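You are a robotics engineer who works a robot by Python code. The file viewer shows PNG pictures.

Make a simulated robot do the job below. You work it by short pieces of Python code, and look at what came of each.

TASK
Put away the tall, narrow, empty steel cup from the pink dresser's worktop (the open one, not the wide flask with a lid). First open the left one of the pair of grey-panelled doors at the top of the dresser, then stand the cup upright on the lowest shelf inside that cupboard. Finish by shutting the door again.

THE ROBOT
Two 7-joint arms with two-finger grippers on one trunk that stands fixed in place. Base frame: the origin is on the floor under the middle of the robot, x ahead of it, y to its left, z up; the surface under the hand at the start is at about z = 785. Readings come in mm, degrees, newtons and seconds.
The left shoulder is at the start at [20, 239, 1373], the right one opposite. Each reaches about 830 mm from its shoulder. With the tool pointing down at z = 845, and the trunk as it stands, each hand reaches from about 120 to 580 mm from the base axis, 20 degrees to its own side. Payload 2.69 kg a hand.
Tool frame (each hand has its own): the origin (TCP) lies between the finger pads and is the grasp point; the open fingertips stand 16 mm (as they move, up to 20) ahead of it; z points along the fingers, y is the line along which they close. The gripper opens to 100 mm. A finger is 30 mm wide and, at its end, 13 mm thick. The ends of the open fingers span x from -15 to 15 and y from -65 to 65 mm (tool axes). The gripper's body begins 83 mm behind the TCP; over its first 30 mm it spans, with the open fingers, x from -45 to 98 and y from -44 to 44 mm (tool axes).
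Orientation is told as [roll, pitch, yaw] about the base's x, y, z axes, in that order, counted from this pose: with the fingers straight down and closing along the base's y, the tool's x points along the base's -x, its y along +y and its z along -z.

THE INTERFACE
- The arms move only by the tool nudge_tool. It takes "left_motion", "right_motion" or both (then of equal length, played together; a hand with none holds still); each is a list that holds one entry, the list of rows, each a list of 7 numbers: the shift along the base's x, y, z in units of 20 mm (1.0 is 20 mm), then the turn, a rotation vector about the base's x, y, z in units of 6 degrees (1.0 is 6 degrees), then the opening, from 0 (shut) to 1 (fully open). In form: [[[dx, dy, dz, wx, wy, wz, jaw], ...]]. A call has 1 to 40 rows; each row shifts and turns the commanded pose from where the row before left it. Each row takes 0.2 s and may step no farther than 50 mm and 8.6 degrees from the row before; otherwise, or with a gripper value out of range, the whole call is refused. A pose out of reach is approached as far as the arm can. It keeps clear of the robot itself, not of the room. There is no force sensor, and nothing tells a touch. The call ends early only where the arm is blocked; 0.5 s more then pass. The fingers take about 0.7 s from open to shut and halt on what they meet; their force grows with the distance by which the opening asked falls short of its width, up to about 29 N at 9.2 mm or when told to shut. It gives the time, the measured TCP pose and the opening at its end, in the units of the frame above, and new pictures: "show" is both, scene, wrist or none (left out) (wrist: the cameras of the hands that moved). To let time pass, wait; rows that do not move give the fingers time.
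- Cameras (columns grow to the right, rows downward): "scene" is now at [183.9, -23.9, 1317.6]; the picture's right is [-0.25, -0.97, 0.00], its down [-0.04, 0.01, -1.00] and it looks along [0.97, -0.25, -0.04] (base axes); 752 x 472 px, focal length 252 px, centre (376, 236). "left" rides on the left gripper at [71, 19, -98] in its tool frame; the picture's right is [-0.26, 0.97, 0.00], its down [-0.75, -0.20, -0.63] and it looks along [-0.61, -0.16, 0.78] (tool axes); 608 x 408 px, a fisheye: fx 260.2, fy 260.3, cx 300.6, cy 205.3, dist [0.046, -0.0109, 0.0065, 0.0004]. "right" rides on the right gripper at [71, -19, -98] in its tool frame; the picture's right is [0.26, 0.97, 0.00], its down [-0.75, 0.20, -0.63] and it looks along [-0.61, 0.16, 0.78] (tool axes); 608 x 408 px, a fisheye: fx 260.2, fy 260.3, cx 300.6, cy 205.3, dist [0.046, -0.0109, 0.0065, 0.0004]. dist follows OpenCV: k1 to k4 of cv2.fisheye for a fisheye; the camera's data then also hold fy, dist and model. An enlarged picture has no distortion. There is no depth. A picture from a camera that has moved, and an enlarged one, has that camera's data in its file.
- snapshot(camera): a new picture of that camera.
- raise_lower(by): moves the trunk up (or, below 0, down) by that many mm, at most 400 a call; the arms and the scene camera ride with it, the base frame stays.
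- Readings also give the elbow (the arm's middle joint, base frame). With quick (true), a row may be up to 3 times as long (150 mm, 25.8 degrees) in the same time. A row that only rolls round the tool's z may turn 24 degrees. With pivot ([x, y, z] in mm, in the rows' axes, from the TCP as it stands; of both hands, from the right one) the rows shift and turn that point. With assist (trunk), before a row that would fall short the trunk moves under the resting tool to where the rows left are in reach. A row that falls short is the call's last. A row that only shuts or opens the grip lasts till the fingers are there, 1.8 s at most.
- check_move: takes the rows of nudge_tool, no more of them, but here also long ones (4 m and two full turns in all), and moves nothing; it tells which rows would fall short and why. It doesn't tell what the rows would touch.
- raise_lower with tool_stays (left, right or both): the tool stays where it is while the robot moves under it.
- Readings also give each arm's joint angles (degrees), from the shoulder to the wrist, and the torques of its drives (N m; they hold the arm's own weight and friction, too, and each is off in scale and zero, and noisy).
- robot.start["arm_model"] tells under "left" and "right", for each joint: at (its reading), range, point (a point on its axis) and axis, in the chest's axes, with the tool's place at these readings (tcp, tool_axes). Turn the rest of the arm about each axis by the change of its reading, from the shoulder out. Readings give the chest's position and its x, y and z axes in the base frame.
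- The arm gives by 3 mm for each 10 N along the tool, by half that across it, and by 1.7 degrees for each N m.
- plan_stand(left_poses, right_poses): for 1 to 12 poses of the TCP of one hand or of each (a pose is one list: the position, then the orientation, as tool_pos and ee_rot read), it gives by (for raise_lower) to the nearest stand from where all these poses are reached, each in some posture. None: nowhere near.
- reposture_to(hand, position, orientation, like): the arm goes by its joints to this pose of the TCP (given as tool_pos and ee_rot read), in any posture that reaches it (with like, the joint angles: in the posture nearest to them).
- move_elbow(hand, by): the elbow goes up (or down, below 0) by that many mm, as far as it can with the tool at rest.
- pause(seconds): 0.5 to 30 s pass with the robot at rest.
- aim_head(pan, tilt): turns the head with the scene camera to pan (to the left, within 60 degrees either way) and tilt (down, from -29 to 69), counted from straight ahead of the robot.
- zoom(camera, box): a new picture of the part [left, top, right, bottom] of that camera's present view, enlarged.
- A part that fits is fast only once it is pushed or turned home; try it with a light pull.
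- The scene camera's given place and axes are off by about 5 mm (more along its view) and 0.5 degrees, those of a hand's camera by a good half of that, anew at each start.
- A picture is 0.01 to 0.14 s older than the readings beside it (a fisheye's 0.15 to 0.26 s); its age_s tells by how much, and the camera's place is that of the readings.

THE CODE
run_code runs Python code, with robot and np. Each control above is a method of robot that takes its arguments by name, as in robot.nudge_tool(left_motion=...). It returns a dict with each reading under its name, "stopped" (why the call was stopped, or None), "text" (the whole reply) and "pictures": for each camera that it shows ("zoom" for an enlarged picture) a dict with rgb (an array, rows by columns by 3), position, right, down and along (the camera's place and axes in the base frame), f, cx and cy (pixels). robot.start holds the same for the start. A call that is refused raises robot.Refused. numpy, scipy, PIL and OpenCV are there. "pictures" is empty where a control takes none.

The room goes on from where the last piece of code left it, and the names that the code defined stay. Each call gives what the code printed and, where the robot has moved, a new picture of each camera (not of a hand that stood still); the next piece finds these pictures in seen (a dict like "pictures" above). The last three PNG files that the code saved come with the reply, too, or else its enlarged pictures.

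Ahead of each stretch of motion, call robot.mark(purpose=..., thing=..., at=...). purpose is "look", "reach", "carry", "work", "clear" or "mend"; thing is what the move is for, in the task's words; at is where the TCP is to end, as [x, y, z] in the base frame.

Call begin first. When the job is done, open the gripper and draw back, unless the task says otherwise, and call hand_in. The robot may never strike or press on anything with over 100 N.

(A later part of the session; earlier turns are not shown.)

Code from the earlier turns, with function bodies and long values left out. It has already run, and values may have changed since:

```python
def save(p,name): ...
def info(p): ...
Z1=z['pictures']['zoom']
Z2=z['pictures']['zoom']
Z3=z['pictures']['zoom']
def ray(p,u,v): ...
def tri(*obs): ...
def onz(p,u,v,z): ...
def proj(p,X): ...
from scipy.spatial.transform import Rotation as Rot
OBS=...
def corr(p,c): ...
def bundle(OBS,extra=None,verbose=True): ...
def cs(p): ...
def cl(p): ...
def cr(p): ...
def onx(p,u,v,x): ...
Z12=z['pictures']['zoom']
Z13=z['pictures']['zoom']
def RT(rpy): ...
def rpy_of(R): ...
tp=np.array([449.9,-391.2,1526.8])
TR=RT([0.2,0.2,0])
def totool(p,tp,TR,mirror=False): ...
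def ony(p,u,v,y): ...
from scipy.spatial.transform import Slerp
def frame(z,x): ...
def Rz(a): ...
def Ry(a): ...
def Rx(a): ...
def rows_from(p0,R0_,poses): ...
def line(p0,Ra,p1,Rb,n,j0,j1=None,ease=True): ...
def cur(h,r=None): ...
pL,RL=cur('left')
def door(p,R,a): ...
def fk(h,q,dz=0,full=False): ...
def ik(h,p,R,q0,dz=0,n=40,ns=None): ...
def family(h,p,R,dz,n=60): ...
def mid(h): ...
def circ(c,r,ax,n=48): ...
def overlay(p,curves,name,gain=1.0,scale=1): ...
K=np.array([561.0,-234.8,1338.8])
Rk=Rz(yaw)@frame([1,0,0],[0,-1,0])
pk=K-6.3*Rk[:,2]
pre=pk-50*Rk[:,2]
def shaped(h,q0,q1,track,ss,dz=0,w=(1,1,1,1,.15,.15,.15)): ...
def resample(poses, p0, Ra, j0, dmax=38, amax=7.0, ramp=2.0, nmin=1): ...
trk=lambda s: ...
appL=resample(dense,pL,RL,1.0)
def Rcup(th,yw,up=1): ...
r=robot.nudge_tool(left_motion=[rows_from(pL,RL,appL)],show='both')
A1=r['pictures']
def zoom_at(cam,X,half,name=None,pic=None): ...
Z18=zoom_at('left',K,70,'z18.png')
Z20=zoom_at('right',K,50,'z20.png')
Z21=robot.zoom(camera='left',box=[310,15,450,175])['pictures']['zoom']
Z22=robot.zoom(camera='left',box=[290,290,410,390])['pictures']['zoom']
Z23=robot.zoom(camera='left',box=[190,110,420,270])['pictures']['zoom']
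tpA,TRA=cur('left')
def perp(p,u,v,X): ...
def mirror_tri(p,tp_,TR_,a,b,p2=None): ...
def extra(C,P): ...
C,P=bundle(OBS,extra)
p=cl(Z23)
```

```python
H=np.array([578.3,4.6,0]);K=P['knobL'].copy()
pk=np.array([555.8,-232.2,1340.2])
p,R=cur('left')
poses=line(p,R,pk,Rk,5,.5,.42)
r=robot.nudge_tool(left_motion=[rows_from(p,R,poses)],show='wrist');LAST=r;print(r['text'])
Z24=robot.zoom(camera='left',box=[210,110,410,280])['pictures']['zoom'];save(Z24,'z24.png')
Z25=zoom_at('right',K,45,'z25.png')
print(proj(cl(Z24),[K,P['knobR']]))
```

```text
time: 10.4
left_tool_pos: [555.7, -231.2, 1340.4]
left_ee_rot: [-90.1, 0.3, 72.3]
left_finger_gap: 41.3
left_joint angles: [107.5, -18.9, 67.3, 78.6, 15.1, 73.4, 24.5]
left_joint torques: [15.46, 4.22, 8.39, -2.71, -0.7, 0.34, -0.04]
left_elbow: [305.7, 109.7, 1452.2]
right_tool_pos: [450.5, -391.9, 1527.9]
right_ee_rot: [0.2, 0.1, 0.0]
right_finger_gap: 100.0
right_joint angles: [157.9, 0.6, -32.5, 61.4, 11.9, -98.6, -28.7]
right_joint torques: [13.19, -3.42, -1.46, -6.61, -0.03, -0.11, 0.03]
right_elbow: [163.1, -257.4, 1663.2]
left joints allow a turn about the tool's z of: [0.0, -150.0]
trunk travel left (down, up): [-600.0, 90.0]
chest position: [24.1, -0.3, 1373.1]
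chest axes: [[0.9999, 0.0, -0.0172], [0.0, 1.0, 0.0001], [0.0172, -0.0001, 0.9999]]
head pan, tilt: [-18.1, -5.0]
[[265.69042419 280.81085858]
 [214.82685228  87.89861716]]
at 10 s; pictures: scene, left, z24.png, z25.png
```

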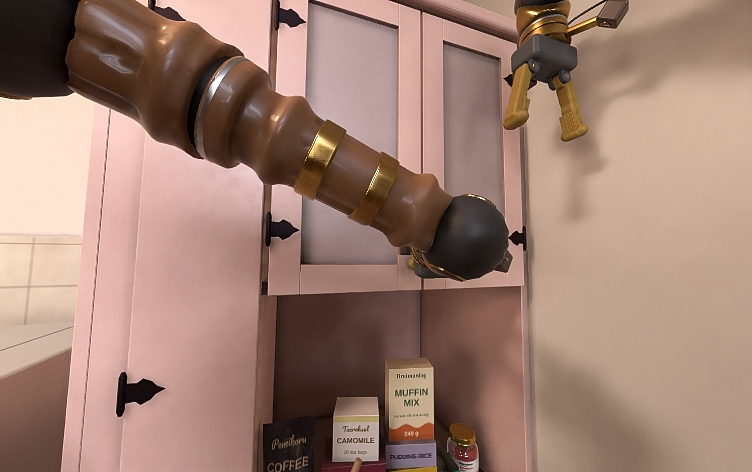

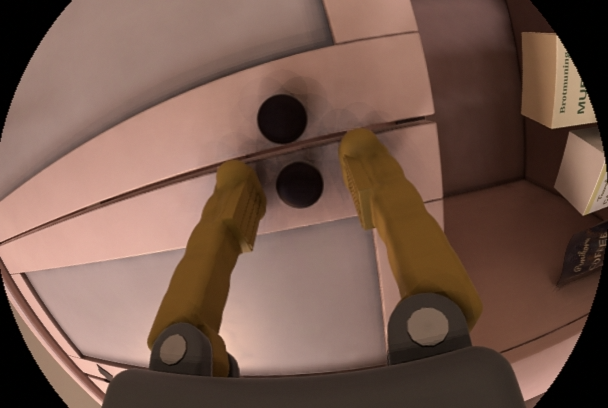

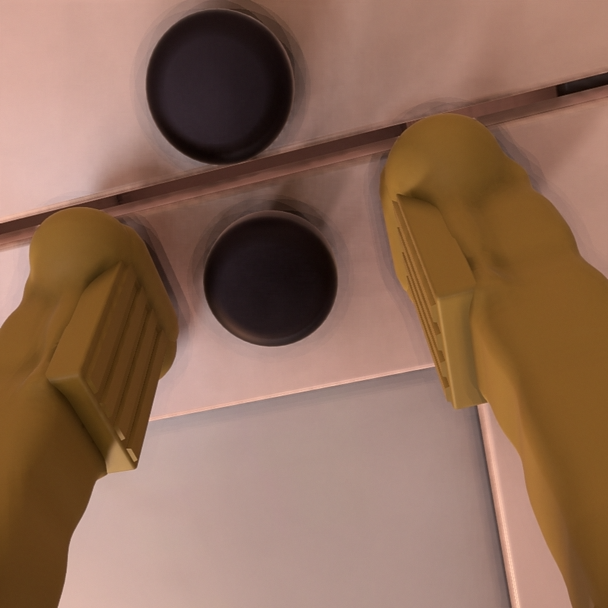

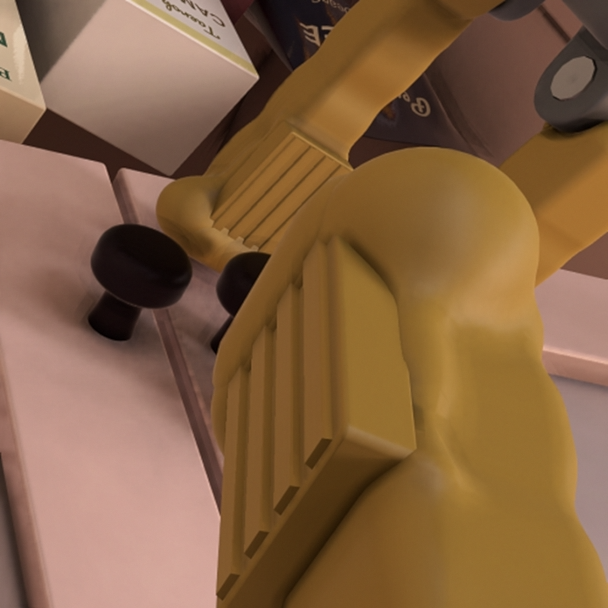

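```python
r=robot.nudge_tool(left_motion=[[[0,-0.04,-0.035,0,0,0,0.3],[0,0,0,0,0,0,0]]],show='wrist');LAST=r;print(r['text'])
Z26=robot.zoom(camera='left',box=[210,110,410,280])['pictures']['zoom'];save(Z26,'z26.png')
Z27=zoom_at('right',K,45,'z27.png')
```

```text
time: 11.3
left_tool_pos: [557.1, -233.1, 1340.0]
left_ee_rot: [-90.1, 0.3, 72.3]
left_finger_gap: 18.0
left_joint angles: [107.4, -19.0, 67.3, 78.1, 15.2, 73.2, 24.4]
left_joint torques: [15.53, 2.39, 9.3, -2.62, -0.91, 0.32, 0.01]
left_elbow: [303.6, 108.1, 1452.3]
right_tool_pos: [450.6, -391.2, 1527.0]
right_ee_rot: [0.2, 0.2, 0.0]
right_finger_gap: 100.0
right_joint angles: [157.9, 0.6, -32.5, 61.4, 11.9, -98.6, -28.7]
right_joint torques: [13.6, -3.33, -1.41, -6.36, -0.03, -0.06, 0.03]
right_elbow: [163.1, -257.4, 1663.2]
left joints allow a turn about the tool's z of: [0.0, -150.0]
trunk travel left (down, up): [-600.0, 90.0]
chest position: [24.6, -0.2, 1373.0]
chest axes: [[0.9998, 0.0, -0.0176], [0.0, 1.0, 0.0], [0.0176, 0.0, 0.9998]]
head pan, tilt: [-18.1, -5.0]
at 11 s; pictures: scene, left, z26.png, z27.png
```

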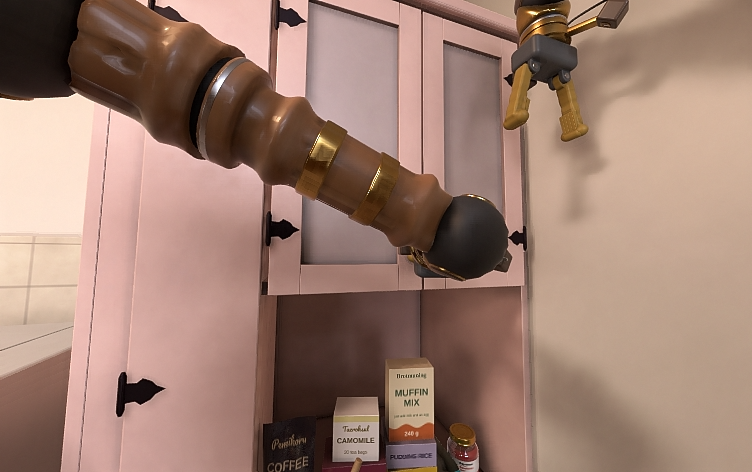

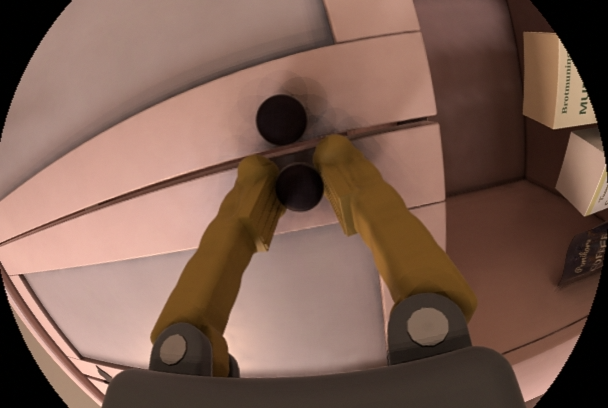

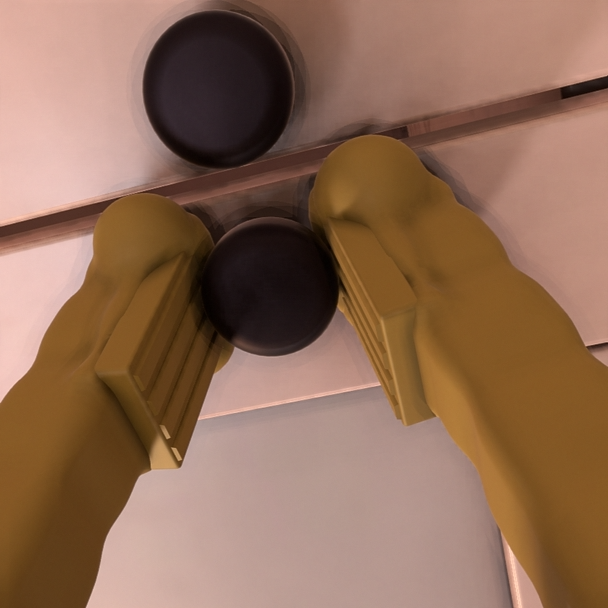

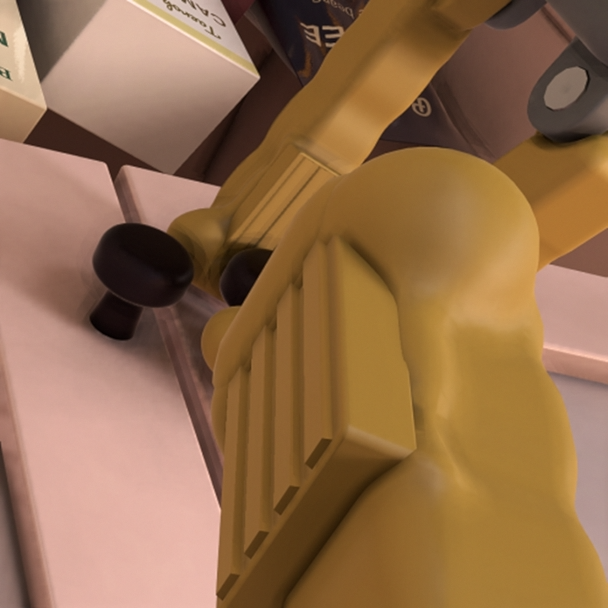

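```python
G0,GR0=cur('left')
robot.mark(purpose="work",thing="open the left grey-panelled door",at=np.round(door(G0,GR0,85)[0],1).tolist())
angs=[0.8,2.4,5,8.5,12.5,16.5,20.5,23.5,25]
poses=[(*door(G0,GR0,a),0) for a in angs]
r=robot.nudge_tool(left_motion=[rows_from(G0,GR0,poses)],show='wrist');LAST=r;print(r['text'])
print(poses[-1][0],rpy_of(poses[-1][1]))
Z28=robot.zoom(camera='left',box=[210,110,410,280])['pictures']['zoom'];save(Z28,'z28.png')
```

```text
time: 14.0
left_tool_pos: [457.8, -200.9, 1339.9]
left_ee_rot: [-90.0, 0.3, 47.0]
left_finger_gap: 17.5
left_joint angles: [111.3, -1.6, 67.2, 110.7, -1.4, 65.6, 31.5]
left_joint torques: [17.09, 3.9, 12.16, -2.75, -0.98, 0.93, -0.09]
left_elbow: [324.5, 205.9, 1483.2]
right_tool_pos: [450.4, -391.5, 1527.0]
right_ee_rot: [0.2, 0.2, 0.0]
right_finger_gap: 100.0
right_joint angles: [158.0, 0.5, -32.4, 61.7, 11.9, -98.4, -28.7]
right_joint torques: [13.44, -3.71, -1.34, -6.47, -0.03, -0.07, 0.02]
right_elbow: [160.8, -260.2, 1666.8]
left joints allow a turn about the tool's z of: [60.0, -190.0]
trunk travel left (down, up): [-600.0, 90.0]
chest position: [22.5, -0.6, 1374.1]
chest axes: [[0.9998, 0.0, -0.0175], [0.0, 1.0, 0.0002], [0.0175, -0.0002, 0.9998]]
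head pan, tilt: [-18.1, -5.0]
[ 458.6299141  -201.86985383 1340.        ] [-90.1   0.3  47.3]
at 14 s; pictures: scene, left, z28.png
```

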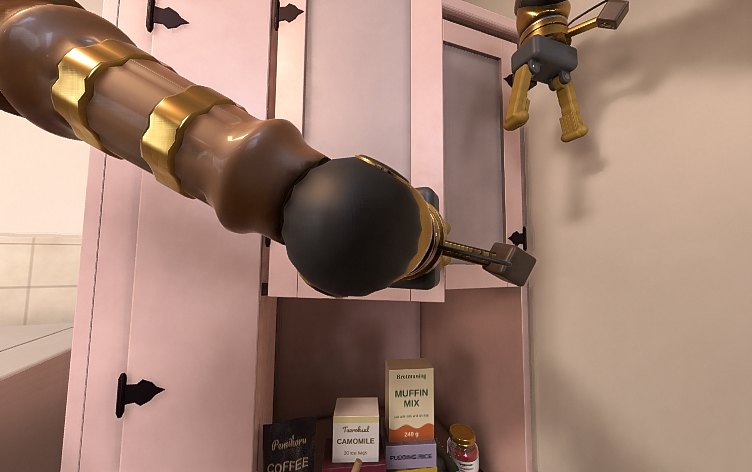

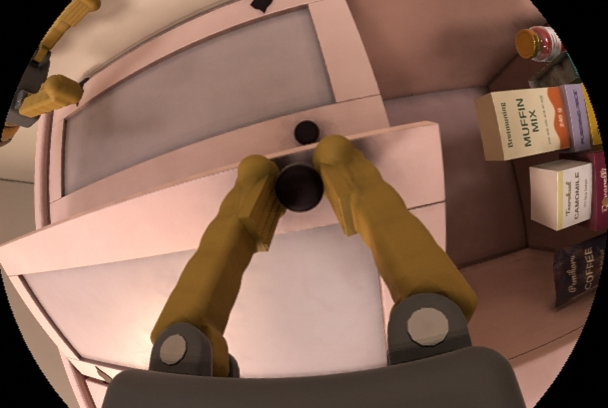

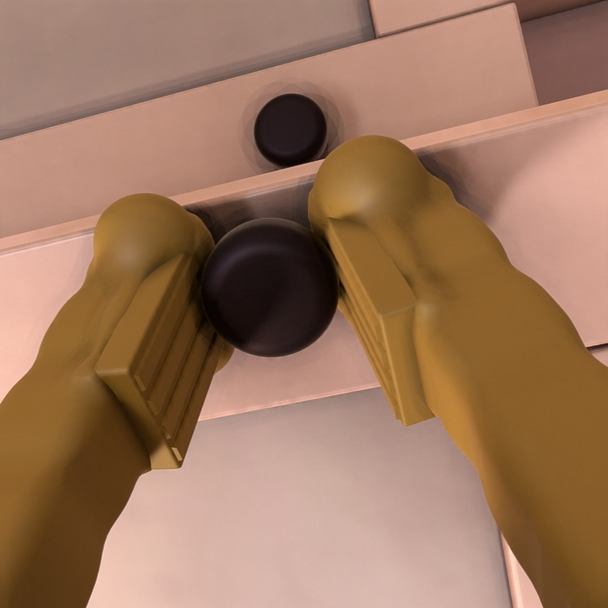

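```python
Pc,Rc=door(G0,GR0,25)
angs=[26.5,30,35,41,47,53,59,65,71,76.5,81,84,85]
poses=[(*door(G0,GR0,a),0) for a in angs]
back=[(*door(G0,GR0,a),0) for a in np.linspace(85,0,13)[1:]]
c=robot.check_move(left_motion=[rows_from(Pc,Rc,poses+back)]);print(c['text'])
if 'every row' in c['text']:
    r=robot.nudge_tool(left_motion=[rows_from(Pc,Rc,poses)],show='both');LAST=r;print(r['text'])
    print(poses[-1][0],rpy_of(poses[-1][1]))
```

```text
every row is in reach
time: 17.1
left_tool_pos: [339.9, 5.6, 1339.8]
left_ee_rot: [-89.7, -0.1, -12.9]
left_finger_gap: 17.5
left_joint angles: [56.4, 46.9, 124.8, 124.1, -40.3, -39.5, 31.0]
left_joint torques: [12.72, 1.36, 11.05, 2.77, 1.07, 0.46, 0.28]
left_elbow: [229.8, 458.0, 1255.6]
right_tool_pos: [451.1, -391.2, 1526.8]
right_ee_rot: [0.2, 0.2, 0.0]
right_finger_gap: 100.0
right_joint angles: [157.9, 0.6, -32.4, 61.3, 11.9, -98.7, -28.7]
right_joint torques: [13.24, -3.36, -1.47, -6.52, -0.08, -0.07, 0.02]
right_elbow: [164.9, -258.4, 1663.9]
left joints allow a turn about the tool's z of: [210.0, -230.0]
trunk travel left (down, up): [-600.0, 90.0]
chest position: [24.2, 0.9, 1372.9]
chest axes: [[0.9998, -0.0002, -0.0179], [0.0002, 1.0, 0.0], [0.0179, 0.0, 0.9998]]
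head pan, tilt: [-18.1, -5.0]
[ 339.65681852    5.00240755 1340.        ] [-90.1   0.3 -12.7]
at 17 s; pictures: scene, left
```

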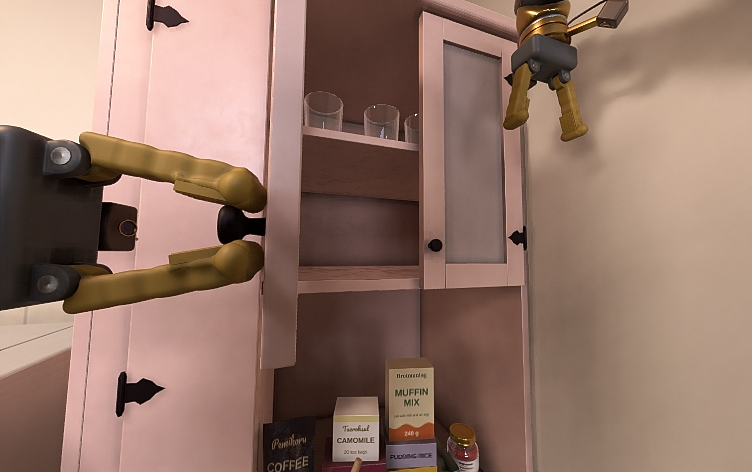

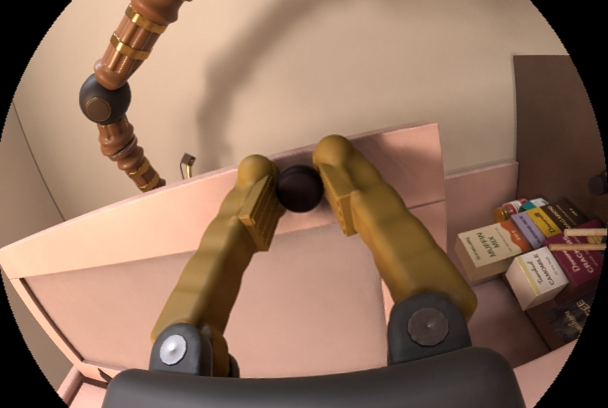

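```python
Z29=robot.zoom(camera='scene',box=[255,170,475,308])['pictures']['zoom'];save(Z29,'z29.png');print(info(Z29))
Z30=robot.zoom(camera='scene',box=[255,80,475,218])['pictures']['zoom'];save(Z30,'z30.png');print(info(Z30))
Z31=robot.zoom(camera='right',box=[340,160,600,400])['pictures']['zoom'];save(Z31,'z31.png');print(info(Z31))
```

```text
{'position': [180.3, -28.3, 1328.3], 'right': [-0.3103, -0.9506, 0.0055], 'down': [0.0653, -0.0271, -0.9975], 'along': [0.9484, -0.3092, 0.0705], 'f': 861.4, 'cx': 413.6, 'cy': 225.7, 'age_s': 0.04}
{'position': [180.3, -28.3, 1328.3], 'right': [-0.3103, -0.9506, 0.0055], 'down': [0.0653, -0.0271, -0.9975], 'along': [0.9484, -0.3092, 0.0705], 'f': 861.4, 'cx': 413.6, 'cy': 533.4, 'age_s': 0.04}
{'position': [381.6, -411.0, 1624.0], 'right': [-0.2571, 0.9664, 0.0045], 'down': [0.7527, 0.1974, 0.628], 'along': [0.6061, 0.1648, -0.7781], 'f': 248.9, 'cx': 74.0, 'cy': 74.0, 'age_s': 0.177}
at 17 s; pictures: z29.png, z30.png, z31.png
```

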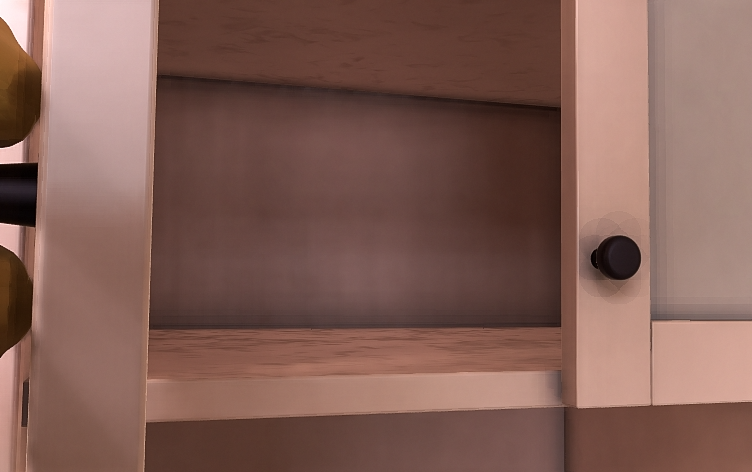

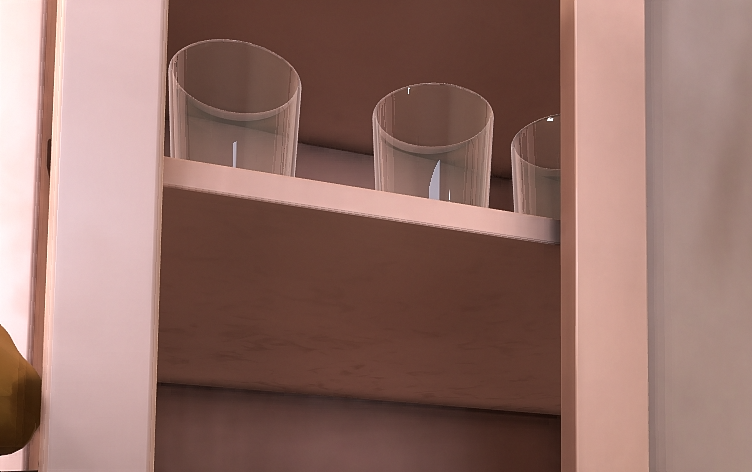

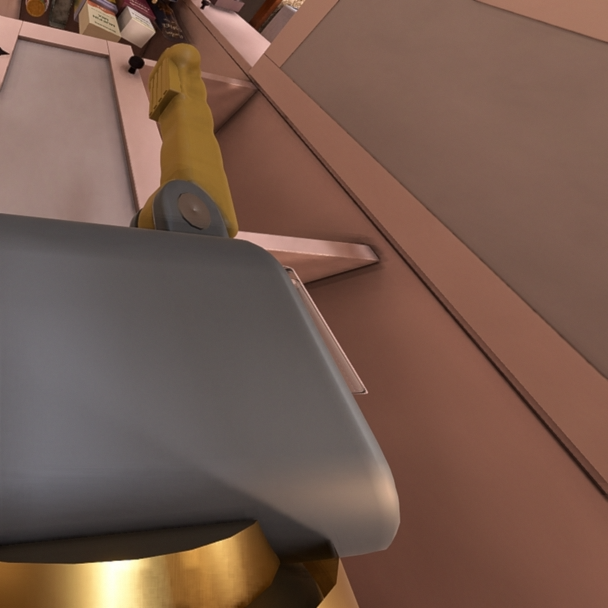

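```python
def yline(*obs):
    A=[];b=[]
    for p,u,v in obs:
        o,d=ray(p,u,v);n=np.array([d[2],-d[0]]);n/=np.linalg.norm(n);A.append(n);b.append(n@o[[0,2]])
    s=np.linalg.lstsq(np.array(A),np.array(b),rcond=None)[0];return np.round(s,1),np.round(np.array(A)@s-b,1)
a,b,c_=cs(Z29),cs(Z30),cr(Z31)
print('low top',yline((a,150,379),(a,560,371),(c_,202,78),(c_,254,89)))
print('low bot',yline((a,148,422),(a,560,407),(c_,202,70),(c_,250,81)))
print('up bot',yline((b,163,184),(b,559,243),(c_,240,232),(c_,370,245)))
print('up top',yline((b,164,157),(b,559,219),(c_,270,249),(c_,379,260)))
print('back',onz(a,350,328,1281),onz(b,350,398,1522))
print('side wall', onx(c_,254,89,600),onx(c_,379,260,604))
print('right door edge',onx(a,577,400,580),onx(a,563,400,599))
print('open door inner bottom corner',onz(cs(seen['scene']),296,365,1263.3))
# cup shape
for n,p,pts in [('s',cs(Z1),[(296,180),(390,175),(343,142),(343,212)]),('l',cl(Z2),[(218,349),(291,349),(254,310),(254,389)]),('r',cr(Z3),[(213,388),(289,372),(255,342),(247,418)])]:
    print(n,[round(float(np.linalg.norm(onz(p,u,v,P['cup'][2])-P['cup'])),1) for u,v in pts])
cup=P['cup']
for zb in (785,):
    cv=[circ(cup,32.8,[0,0,1]),circ([cup[0],cup[1],zb],25,[0,0,1]),circ(P['sugar'],33,[0,0,1]),circ(P['nutmeg'],30,[0,0,1]),circ([*P['sugar'][:2],zb],35,[0,0,1])]
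    overlay(cr(Z3),cv,'o1.png',1.5);overlay(cs(Z1),cv,'o2.png',1.5);overlay(cl(Z2),cv,'o3.png',1.5)
```

```text
low top (array([ 604.2, 1279.8]), array([ 0.6, -0.6,  0.3, -0.3]))
low bot (array([ 599.5, 1260.9]), array([ 0.4, -0.4, -0.3,  0.3]))
up bot (array([ 620.7, 1531.3]), array([-0.1,  0.1,  0.2, -0.2]))
up top (array([ 620.4, 1545.5]), array([-0.3,  0.3, -0.5,  0.5]))
back [1051.9 -249.5 1281. ] [1015.6 -237.2 1522. ]
side wall [ 600.     1.8 1285.9] [ 604.   -18.1 1551.7]
right door edge [ 580.  -252.5 1266.7] [ 599.  -254.5 1264.2]
open door inner bottom corner [ 328.2  -33.9 1263.3]
s [32.7, 32.9, 33.8, 31.3]
l [33.3, 32.2, 32.0, 34.4]
r [33.0, 32.9, 31.2, 34.8]
at 17 s; pictures: o1.png, o2.png, o3.png
```

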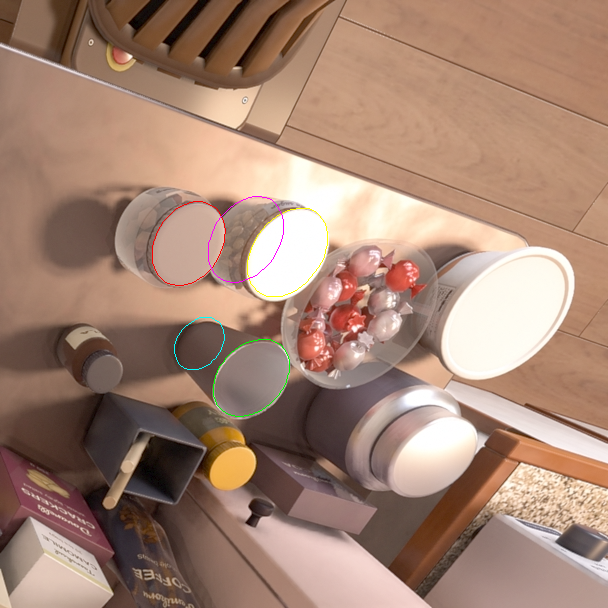

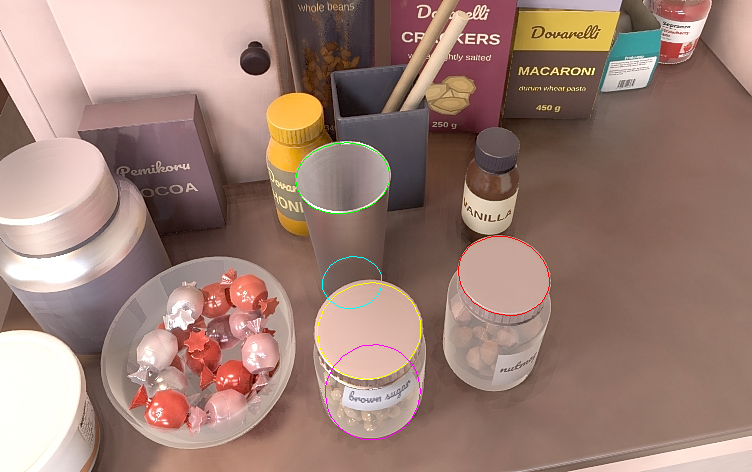

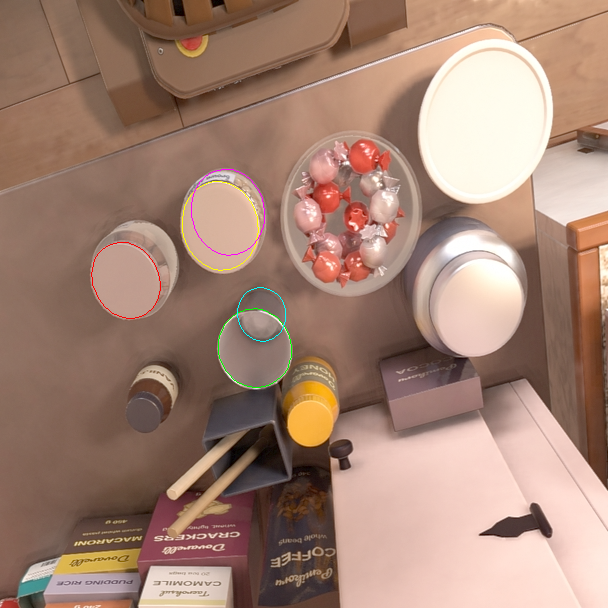

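```python
def sbox(X,lo,hi):
    lo,hi=np.array(lo,float),np.array(hi,float);q=np.abs(X-(lo+hi)/2)-(hi-lo)/2
    return np.linalg.norm(np.maximum(q,0),axis=1)+np.minimum(q.max(1),0)
def scyl(X,c,r,z1,z0=785):
    q=np.stack([np.linalg.norm(X[:,:2]-np.array(c[:2]),axis=1)-r,np.abs(X[:,2]-(z0+z1)/2)-(z1-z0)/2],1)
    return np.linalg.norm(np.maximum(q,0),axis=1)+np.minimum(q.max(1),0)
bowl=tri((cs(Z1),199,349),(cl(Z2),352,213),(cr(Z3),360,314));print('bowl',bowl)
ENV={
'wall':lambda X:X[:,1]+506,
'sugar':lambda X:scyl(X,P['sugar'],35,877),'nutmeg':lambda X:scyl(X,P['nutmeg'],34,891),
'vanilla':lambda X:scyl(X,P['vanilla'],22,901),'honey':lambda X:scyl(X,P['honey'],27,917),
'bowl':lambda X:scyl(X,bowl[0],66,855),'flask':lambda X:scyl(X,[483,169],62,935),
'holder':lambda X:sbox(X,[532,-106,785],[595,-28,912]),'spoons':lambda X:sbox(X,[542,-140,905],[595,-70,995]),
'boxes':lambda X:sbox(X,[600,-420,785],[900,10,1100]),
'low':lambda X:sbox(X,[598,-506,1260],[1000,10,1280]),'up':lambda X:sbox(X,[619,-506,1530],[1000,10,1640]),
'rdoor':lambda X:sbox(X,[580,-506,1262],[600,-252,1830]),'rknob':lambda X:sbox(X,[556,-279,1328],[580,-255,1352]),
'cornice':lambda X:sbox(X,[550,-506,1785],[1000,300,1860]),
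'tall':lambda X:np.minimum(sbox(X,[580,8,785],[1000,230,1830]),sbox(X,[598,-8,785],[1000,230,1830])),
'ldoor':lambda X:sbox((X-H)@Rz(-85)+H,[580,-248,1263],[600,3,1787]),
}
def grid(lo,hi,n): return np.array(np.meshgrid(*[np.linspace(a,b,k) for a,b,k in zip(lo,hi,n)])).reshape(3,-1).T
cR=np.array([.26,.97,0]);cD=np.array([-.75,.2,-.63]);cA=np.array([-.61,.16,.78])
CAMP=np.array([71,-19,-98])+grid([-15,-20,-24],[15,17,1],[3,4,3])@np.array([cR,cD,cA])
print('cam box',CAMP.min(0),CAMP.max(0))
def handpts(gap):
    S=[np.c_[CAMP,np.zeros(len(CAMP))]]
    g=grid([-28,-44,-113],[28,44,-83],[4,7,3]);S.append(np.c_[g,np.zeros(len(g))])
    g=grid([-45,-15,-113],[-28,15,-83],[2,3,3]);S.append(np.c_[g,np.zeros(len(g))])
    S.append(np.array([[0,0,z,40] for z in(-125,-145,-165,-185,-205)]))
    for s in(1,-1):
        for x in(-8,8):
            S.append(np.array([[x,s*(32.5+(gap/2+8-32.5)*t),-72+84*t,8] for t in np.linspace(0,1,8)]))
    return np.vstack(S)
CUPP=np.array([[ (24+8.8*h/134)*np.cos(a),(24+8.8*h/134)*np.sin(a),h] for h in np.linspace(0,134,6) for a in np.linspace(0,2*np.pi,12,endpoint=False)])
def clear(p,R,gap,q=None,cupoff=None,env=None):
    S=handpts(gap);X=p+S[:,:3]@R.T;rad=S[:,3]
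    if q is not None:
        pts=fk('right',q,0,True)[2];t=np.linspace(0,1,8)[:,None]
        X=np.vstack([X,pts[3]+(pts[5]-pts[3])*t,pts[1]+(pts[3]-pts[1])*t]);rad=np.r_[rad,50,np.full(7,42),np.full(8,50)]
    if cupoff is not None:
        X=np.vstack([X,p+cupoff+CUPP]);rad=np.r_[rad,np.zeros(len(CUPP))]
    return {k:float((f(X)-rad).min()) for k,f in (env or ENV).items()}
def top(d,n=4): return [(k,round(v)) for k,v in sorted(d.items(),key=lambda x:x[1])[:n]]
for up,th,zs in((1,45,(864,870)),(1,40,(870,)),(-1,50,(880,888)),(-1,45,(885,893)),(-1,40,(890,))):
  for z in zs:
    for yw in (0,15):
        R=Rcup(th,yw,up);R2=Rcup(th,0,up)
        print(up,th,z,yw,top(clear(np.array([467,-28.5,z]),R,95),3),top(clear(np.array([668,-125,z-785+1290]),R2,60),2))
```

```text
bowl (array([397.7,  81.3, 840.5]), [0.9, 0.9, 0.5])
cam box [  53.74  -41.39 -127.43] [104.54  -0.89 -84.62]
1 45 864 0 [('bowl', 12), ('sugar', 14), ('nutmeg', 22)] [('up', 13), ('ldoor', 63)]
1 45 864 15 [('bowl', 5), ('nutmeg', 12), ('sugar', 14)] [('up', 13), ('ldoor', 63)]
1 45 870 0 [('bowl', 14), ('sugar', 20), ('nutmeg', 26)] [('up', 7), ('ldoor', 63)]
1 45 870 15 [('bowl', 6), ('nutmeg', 18), ('sugar', 20)] [('up', 7), ('ldoor', 63)]
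1 40 870 0 [('sugar', 12), ('bowl', 14), ('nutmeg', 22)] [('up', 8), ('ldoor', 62)]
1 40 870 15 [('bowl', 7), ('nutmeg', 11), ('sugar', 12)] [('up', 8), ('ldoor', 62)]
-1 50 880 0 [('sugar', 10), ('bowl', 18), ('honey', 32)] [('up', 16), ('ldoor', 63)]
-1 50 880 15 [('nutmeg', 6), ('bowl', 9), ('sugar', 13)] [('up', 16), ('ldoor', 63)]
-1 50 888 0 [('sugar', 18), ('bowl', 22), ('honey', 32)] [('up', 11), ('ldoor', 63)]
-1 50 888 15 [('nutmeg', 11), ('bowl', 15), ('sugar', 20)] [('up', 11), ('ldoor', 63)]
-1 45 885 0 [('sugar', 5), ('bowl', 21), ('honey', 32)] [('up', 25), ('ldoor', 63)]
-1 45 885 15 [('nutmeg', 6), ('sugar', 8), ('bowl', 13)] [('up', 25), ('ldoor', 63)]
-1 45 893 0 [('sugar', 13), ('bowl', 26), ('honey', 32)] [('up', 19), ('ldoor', 63)]
-1 45 893 15 [('nutmeg', 7), ('sugar', 15), ('bowl', 20)] [('up', 19), ('ldoor', 63)]
-1 40 890 0 [('sugar', -1), ('bowl', 25), ('honey', 32)] [('up', 29), ('ldoor', 62)]
-1 40 890 15 [('nutmeg', 6), ('sugar', 7), ('bowl', 18)] [('up', 29), ('ldoor', 62)]
at 17 s; pictures: none, as the robot has not moved
```

```python
from scipy.interpolate import CubicSpline,PchipInterpolator
pR,RR=cur('right');qR=np.array(LAST['right_joint angles'])
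TH=47;YW=5
Rg=Rcup(TH,YW,-1);pg=np.array([cup[0],cup[1],891.])+2*Rz(YW)[:,0]
preg=pg-75*Rg[:,2]
F=family('right',preg,Rg,0,30);print(preg);print(np.round(F))
def spline(way,n=60):
    W=np.array([w[0] for w in way],float);u=np.r_[0,np.cumsum(np.linalg.norm(np.diff(W,axis=0),axis=1)**.8)]
    f=PchipInterpolator(u,W);sl=Slerp(u,Rot.from_matrix([w[1] for w in way]))
    return [(f(x),sl(x).as_matrix(),float(np.interp(x,u,[w[2] for w in way]))) for x in np.linspace(0,u[-1],n+1)[1:]]
def worst_elbow(p,R):
    w=p-205*R[:,2];s=np.array([43,-239,1371.]);d=np.linalg.norm(w-s);a=(324**2-299**2+d*d)/(2*d);u=(w-s)/d
    return (s+a*u)[1]-np.sqrt(max(324**2-a*a,0))*np.sqrt(1-u[1]**2)
def sim(poses,q,cupoff=None,every=2,gap=None):
    for i,(p,R,j) in enumerate(poses):
        q,e=ik('right',p,R,q,0,ns=mid('right'))
        if i%every==0 or i==len(poses)-1: print(i,np.round(p),np.round(q),round(e,3),np.round(fk('right',q,0,True)[2][3]),round(worst_elbow(p,R)),top(clear(p,R,gap or j*100,q,cupoff),3))
    return q
way=[(pR,RR,1),(np.array([465,-290,1330]),Rcup(80,3,-1),1),(np.array([455,-170,1130]),Rcup(62,5,-1),1),(np.array([420,-60,995]),Rcup(50,YW,-1),1),(preg,Rg,1)]
appR=resample(spline(way),pR,RR,1);print(len(appR))
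q=sim(appR,qR)
print(robot.check_move(right_motion=[rows_from(pR,RR,appR+line(preg,Rg,pg,Rg,2,1))])['text'])
```

```text
[417.48579617 -32.75665053 945.85152762]
[[  79.    9.   47.  108. -162.  -76.  128.  353. -266. 1282.]
 [  99.  -23.   18.  108.   29.   59.  -12.  337. -104. 1383.]
 [  99.  -23.   18.  108.   29.   59.  -12.  337. -104. 1383.]
 [  99.  -23.   18.  108.   29.   59.  -12.  337. -104. 1383.]
 [  99.  -23.   18.  108.   29.   59.  -12.  337. -104. 1383.]
 [  99.  -23.   18.  108.   29.   59.  -12.  337. -104. 1383.]
 [  83.    4.   42.  108.   20.   74.  -45.  360. -243. 1305.]
 [  51.   22.   79.  108.    2.   82.  -84.  276. -335. 1169.]
 [   0.    4.  138.  108.  -23.   70. -141.   60. -244. 1048.]]
21
0 [ 452. -387. 1519.] [158.   0. -31.  63.  12. -97. -28.] 0.0 [ 191. -256. 1659.] -449 [('wall', 53), ('cornice', 74), ('rdoor', 83)]
2 [ 458. -360. 1462.] [161.  -3. -27.  79.  13. -82. -27.] 0.0 [ 176. -234. 1666.] -473 [('wall', 80), ('rdoor', 81), ('cornice', 115)]
4 [ 463. -326. 1397.] [163.  -5. -21.  94.  15. -66. -26.] 0.0 [ 169. -221. 1669.] -488 [('rdoor', 81), ('rknob', 84), ('wall', 113)]
6 [ 465. -292. 1334.] [162.  -5. -14. 105.  15. -49. -23.] 0.0 [ 172. -218. 1667.] -495 [('rknob', 79), ('rdoor', 84), ('low', 120)]
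8 [ 464. -257. 1270.] [160.  -3.  -6. 116.  15. -29. -20.] 0.0 [ 185. -224. 1662.] -497 [('rknob', 70), ('rdoor', 94), ('low', 112)]
10 [ 461. -220. 1207.] [154.  -2.   1. 123.  15.  -9. -16.] 0.0 [ 217. -225. 1644.] -489 [('rknob', 88), ('rdoor', 107), ('low', 125)]
12 [ 456. -181. 1146.] [144.  -3.   8. 127.  18.  12. -15.] 0.0 [ 261. -215. 1609.] -471 [('ldoor', 109), ('boxes', 124), ('rdoor', 133)]
14 [ 447. -138. 1089.] [131.  -5.  16. 127.  24.  31. -18.] 0.0 [ 306. -202. 1556.] -440 [('ldoor', 67), ('spoons', 116), ('boxes', 127)]
16 [ 429.  -91. 1036.] [116.  -5.  24. 124.  29.  50. -24.] 0.0 [ 344. -198. 1483.] -399 [('ldoor', 39), ('spoons', 94), ('vanilla', 120)]
18 [419. -50. 978.] [ 99.  -5.  30. 115.  27.  65. -29.] 0.0 [ 363. -194. 1389.] -358 [('ldoor', 40), ('nutmeg', 65), ('vanilla', 82)]
20 [417. -33. 946.] [ 89.  -3.  34. 108.  24.  70. -35.] 0.0 [ 363. -205. 1334.] -339 [('nutmeg', 36), ('sugar', 58), ('ldoor', 58)]
every row is in reach
at 17 s; pictures: scene
```

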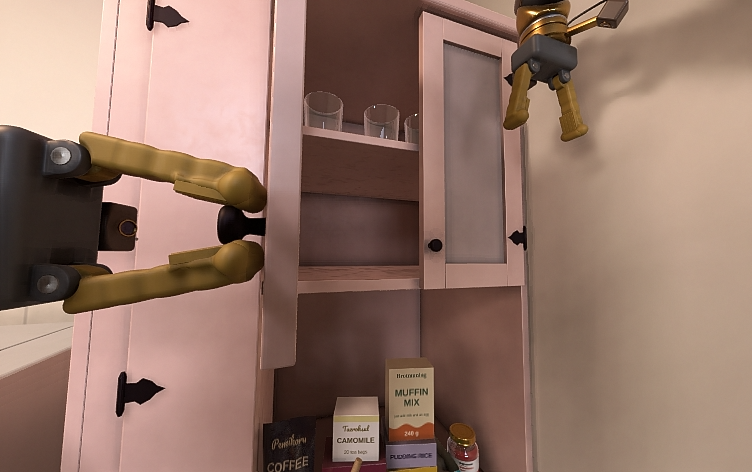

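```python
YW=10
Rg=Rcup(TH,YW,-1);pg=np.array([cup[0],cup[1],892.])+2*Rz(YW)[:,0]
preg=pg-70*Rg[:,2]
print(top(clear(pg,Rg,100),4))
way=[(pR,RR,1),(np.array([478,-270,1400]),Rcup(82,0,-1),1),(np.array([490,-190,1240]),Rcup(70,5,-1),1),(np.array([470,-140,1090]),Rcup(57,YW,-1),1),(np.array([428,-65,985]),Rcup(49,YW,-1),1),(preg,Rg,1)]
appR=resample(spline(way),pR,RR,1,dmax=42);print(len(appR))
q=sim(appR+line(preg,Rg,pg,Rg,2,1),qR)
off=np.array([cup[0],cup[1],786])-pg
Rp=Rcup(TH,0,-1);pp=np.array([664,-135,1280-off[2]])
way2=[(pg,Rg,0),(pg+[0,-2,70],Rg,0),(pg+[2,-25,140],Rg,0),(np.array([495,-115,1110]),Rcup(TH,6,-1),0),(np.array([525,-135,1270]),Rcup(TH,2,-1),0),(np.array([548,-135,1392]),Rp,0),(np.array([595,-135,1402]),Rp,0),(pp+[0,0,11],Rp,0)]
car=resample(spline(way2),pg,Rg,0,dmax=35);print(len(car))
q=sim(car,q,off,gap=62)
print(robot.check_move(right_motion=[rows_from(pR,RR,appR[1::2]+[(preg,Rg,1),(pg,Rg,1)]+car+[(pp,Rp,0)])])['text'])
```

```text
[('sugar', 16), ('nutmeg', 17), ('bowl', 20), ('holder', 32)]
19
0 [ 453. -383. 1520.] [158.  -0. -31.  63.  12. -97. -28.] 0.0 [ 191. -254. 1659.] -446 [('wall', 57), ('cornice', 73), ('rdoor', 82)]
2 [ 466. -330. 1473.] [161.  -6. -25.  78.  15. -83. -23.] 0.0 [ 176. -219. 1666.] -456 [('rdoor', 75), ('cornice', 103), ('wall', 110)]
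4 [ 477. -277. 1410.] [163.  -9. -16.  91.  16. -67. -18.] 0.0 [ 167. -197. 1667.] -460 [('rdoor', 69), ('rknob', 84), ('up', 112)]
6 [ 485. -234. 1339.] [163.  -8.  -6. 104.  15. -47. -13.] 0.0 [ 171. -198. 1666.] -462 [('rknob', 52), ('rdoor', 69), ('low', 104)]
8 [ 490. -200. 1264.] [157.  -6.   2. 113.  11. -26.  -9.] 0.0 [ 198. -203. 1653.] -460 [('rknob', 63), ('rdoor', 67), ('low', 85)]
10 [ 487. -172. 1186.] [148.  -6.   7. 120.   9.  -3.  -7.] 0.0 [ 241. -202. 1624.] -457 [('rknob', 97), ('rdoor', 101), ('ldoor', 103)]
12 [ 474. -148. 1108.] [135.  -6.  11. 124.  11.  22. -10.] 0.0 [ 294. -199. 1571.] -450 [('ldoor', 87), ('boxes', 96), ('spoons', 117)]
14 [ 451. -108. 1040.] [119.  -7.  17. 123.  18.  43. -17.] 0.0 [ 338. -192. 1497.] -421 [('ldoor', 58), ('spoons', 74), ('vanilla', 118)]
16 [426. -60. 977.] [101.  -6.  25. 116.  21.  60. -26.] 0.0 [ 361. -190. 1402.] -377 [('ldoor', 50), ('nutmeg', 66), ('vanilla', 71)]
18 [421. -36. 943.] [ 90.  -3.  31. 109.  19.  66. -34.] 0.0 [ 364. -205. 1343.] -353 [('nutmeg', 35), ('sugar', 53), ('ldoor', 63)]
20 [468. -28. 892.] [ 81.  -1.  34.  91.  17.  57. -43.] 0.0 [ 356. -218. 1290.] -324 [('sugar', 16), ('nutmeg', 17), ('bowl', 20)]
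21
0 [468. -28. 901.] [ 81.   1.  36.  93.  17.  58. -46.] 0.0 [ 356. -228. 1292.] -327 [('nutmeg', 22), ('sugar', 25), ('honey', 25)]
2 [468. -30. 961.] [ 88.   6.  41. 104.  21.  62. -51.] 0.0 [ 364. -252. 1333.] -342 [('honey', 29), ('sugar', 33), ('holder', 38)]
4 [ 470.  -50. 1026.] [ 97.  12.  44. 115.  25.  63. -55.] 0.0 [ 363. -287. 1384.] -369 [('holder', 41), ('honey', 41), ('ldoor', 46)]
6 [ 484.  -94. 1078.] [106.  20.  44. 121.  30.  61. -58.] 0.0 [ 347. -332. 1430.] -406 [('spoons', 35), ('ldoor', 40), ('holder', 65)]
8 [ 501. -121. 1137.] [116.  26.  44. 124.  39.  57. -64.] 0.0 [ 323. -360. 1478.] -426 [('spoons', 40), ('ldoor', 55), ('boxes', 73)]
10 [ 513. -131. 1204.] [126.  28.  46. 124.  52.  55. -72.] 0.0 [ 295. -373. 1523.] -431 [('low', 61), ('ldoor', 62), ('boxes', 65)]
12 [ 525. -135. 1272.] [134.  30.  49. 120.  66.  54. -84.] 0.0 [ 269. -381. 1555.] -427 [('low', 44), ('ldoor', 63), ('wall', 75)]
14 [ 534. -135. 1340.] [138.  32.  55. 115.  79.  59. -96.] 0.0 [ 251. -387. 1570.] -419 [('low', 39), ('ldoor', 62), ('wall', 69)]
16 [ 561. -135. 1397.] [ 137.   31.   62.  104.   86.   64. -107.] 0.0 [ 254. -381. 1572.] -401 [('low', 19), ('ldoor', 62), ('rdoor', 70)]
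18 [ 630. -135. 1401.] [ 129.   26.   65.   86.   87.   63. -118.] 0.0 [ 288. -355. 1548.] -370 [('low', 15), ('up', 35), ('ldoor', 68)]
20 [ 664. -135. 1397.] [ 125.   23.   67.   77.   87.   63. -123.] 0.0 [ 306. -339. 1532.] -350 [('low', 11), ('up', 18), ('ldoor', 71)]
every row is in reach
at 17 s; pictures: scene
```

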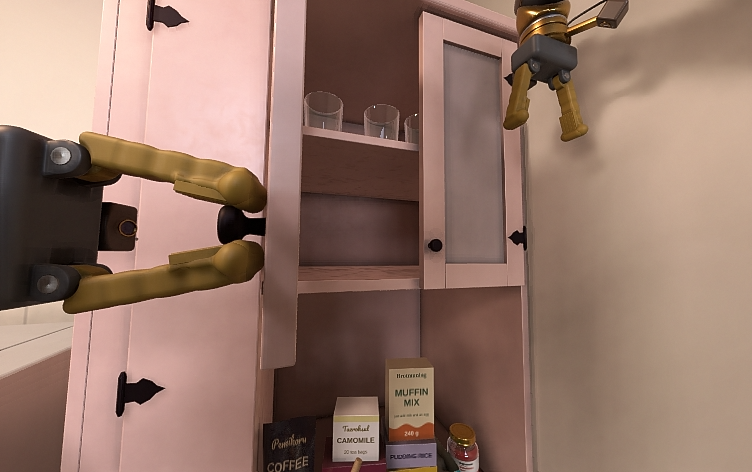

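```python
robot.mark(purpose="reach",thing="tall narrow steel cup",at=np.round(pg,1).tolist())
r=robot.aim_head(pan=-10,tilt=42);LAST=r
pR,RR=cur('right');way[0]=(pR,RR,1)
dense=spline(way,80)
k=int(np.argmin([abs(p[2]-1100) for p,_,_ in dense]))
part1=resample(dense[:k+1],pR,RR,1,dmax=42)
part2=resample(dense[k+1:],dense[k][0],dense[k][1],1,dmax=36)
c=robot.check_move(right_motion=[rows_from(pR,RR,part1+part2+[(pg,Rg,1)])]);print(c['text'],len(part1),len(part2))
if 'every row' in c['text']:
    r=robot.nudge_tool(right_motion=[rows_from(pR,RR,part1)],show='both');LAST=r;print(r['text']);print(part1[-1][0],rpy_of(part1[-1][1]))
    B1=r['pictures']
    Z32=zoom_at('right',cup-[0,0,50],90,'z32.png')
```

```text
every row is in reach 15 8
time: 23.0
left_tool_pos: [339.9, 5.6, 1339.8]
left_ee_rot: [-89.8, 0.1, -12.8]
left_finger_gap: 17.5
left_joint angles: [56.4, 46.9, 124.8, 124.0, -40.1, -39.6, 30.9]
left_joint torques: [14.61, 1.18, 11.43, 3.36, 1.02, 0.69, 0.16]
left_elbow: [227.4, 454.6, 1256.6]
right_tool_pos: [469.4, -144.3, 1097.3]
right_ee_rot: [-0.2, -32.3, 9.8]
right_finger_gap: 100.0
right_joint angles: [130.8, 0.6, 15.6, 124.7, 22.3, 28.5, -26.5]
right_joint torques: [15.56, 0.75, 1.57, -1.93, -0.07, 0.5, 0.06]
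right_elbow: [284.8, -236.7, 1563.5]
right joints allow a turn about the tool's z of: [320.0, -70.0]
trunk travel left (down, up): [-600.0, 90.0]
chest position: [24.3, 1.0, 1373.2]
chest axes: [[0.9998, -0.0001, -0.018], [0.0001, 1.0, 0.0], [0.018, 0.0, 0.9998]]
head pan, tilt: [-10.0, 41.9]
[ 471.6996996  -143.64709239 1098.01285838] [  0.03750621 -32.22749945   9.68378668]
at 23 s; pictures: scene, right, z32.png
```

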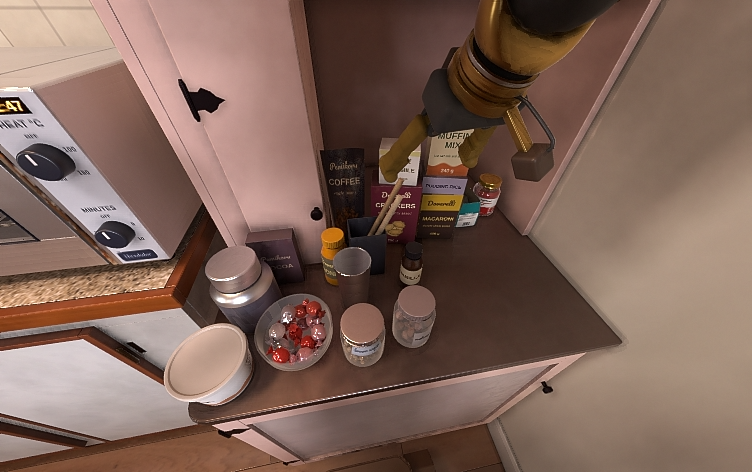

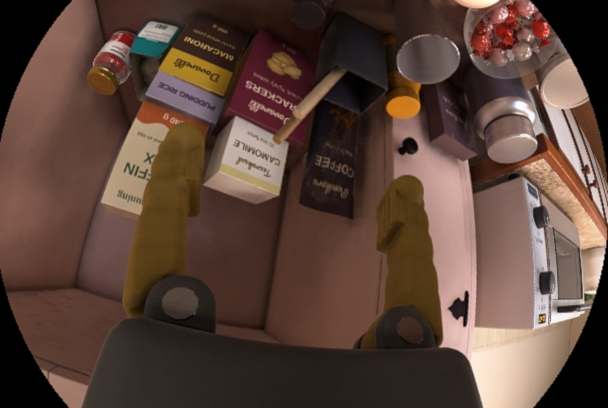

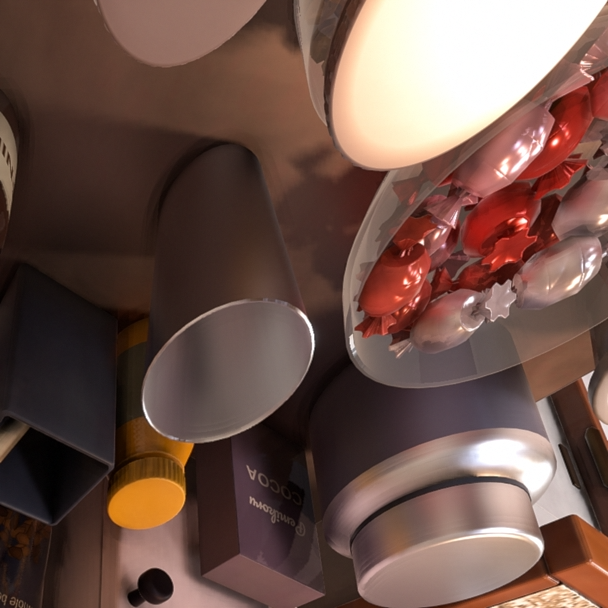

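```python
cv=[circ(cup,32.8,[0,0,1]),circ([cup[0],cup[1],786],24,[0,0,1]),circ(P['sugar'],33,[0,0,1]),circ(P['nutmeg'],30,[0,0,1])]
overlay(cr(Z32),cv,'o1.png',1.5)
r=robot.nudge_tool(right_motion=[rows_from(part1[-1][0],part1[-1][1],part2)],show='both');LAST=r;print(r['text']);print(preg,rpy_of(Rg))
B2=r['pictures']
Z33=zoom_at('right',cup-[0,0,50],130);overlay(cr(Z33),cv,'o2.png',1.5)
Z34=zoom_at('scene',cup-[30,0,20],90,'z34.png')
```

```text
time: 25.1
left_tool_pos: [339.9, 5.6, 1339.8]
left_ee_rot: [-89.8, 0.1, -12.8]
left_finger_gap: 17.5
left_joint angles: [56.1, 46.8, 124.7, 124.0, -40.1, -39.6, 30.6]
left_joint torques: [14.57, 1.4, 11.18, 3.6, 1.01, 0.75, 0.16]
left_elbow: [226.5, 455.5, 1260.1]
right_tool_pos: [419.3, -36.7, 943.8]
right_ee_rot: [-0.2, -43.2, 10.1]
right_finger_gap: 100.0
right_joint angles: [94.1, -11.9, 23.6, 109.1, 21.0, 63.7, -23.8]
right_joint torques: [14.43, -0.25, 2.83, -0.1, -0.35, 0.58, 0.0]
right_elbow: [331.2, -161.1, 1371.9]
right joints allow a turn about the tool's z of: [320.0, -20.0]
trunk travel left (down, up): [-600.0, 90.0]
chest position: [25.7, 1.1, 1374.9]
chest axes: [[0.9998, 0.0, -0.018], [0.0, 1.0, -0.0001], [0.018, 0.0001, 0.9998]]
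head pan, tilt: [-10.0, 41.9]
[421.40364949 -36.41560421 943.19475911] [  0. -43.  10.]
at 25 s; pictures: scene, right, o1.png, o2.png, z34.png
```

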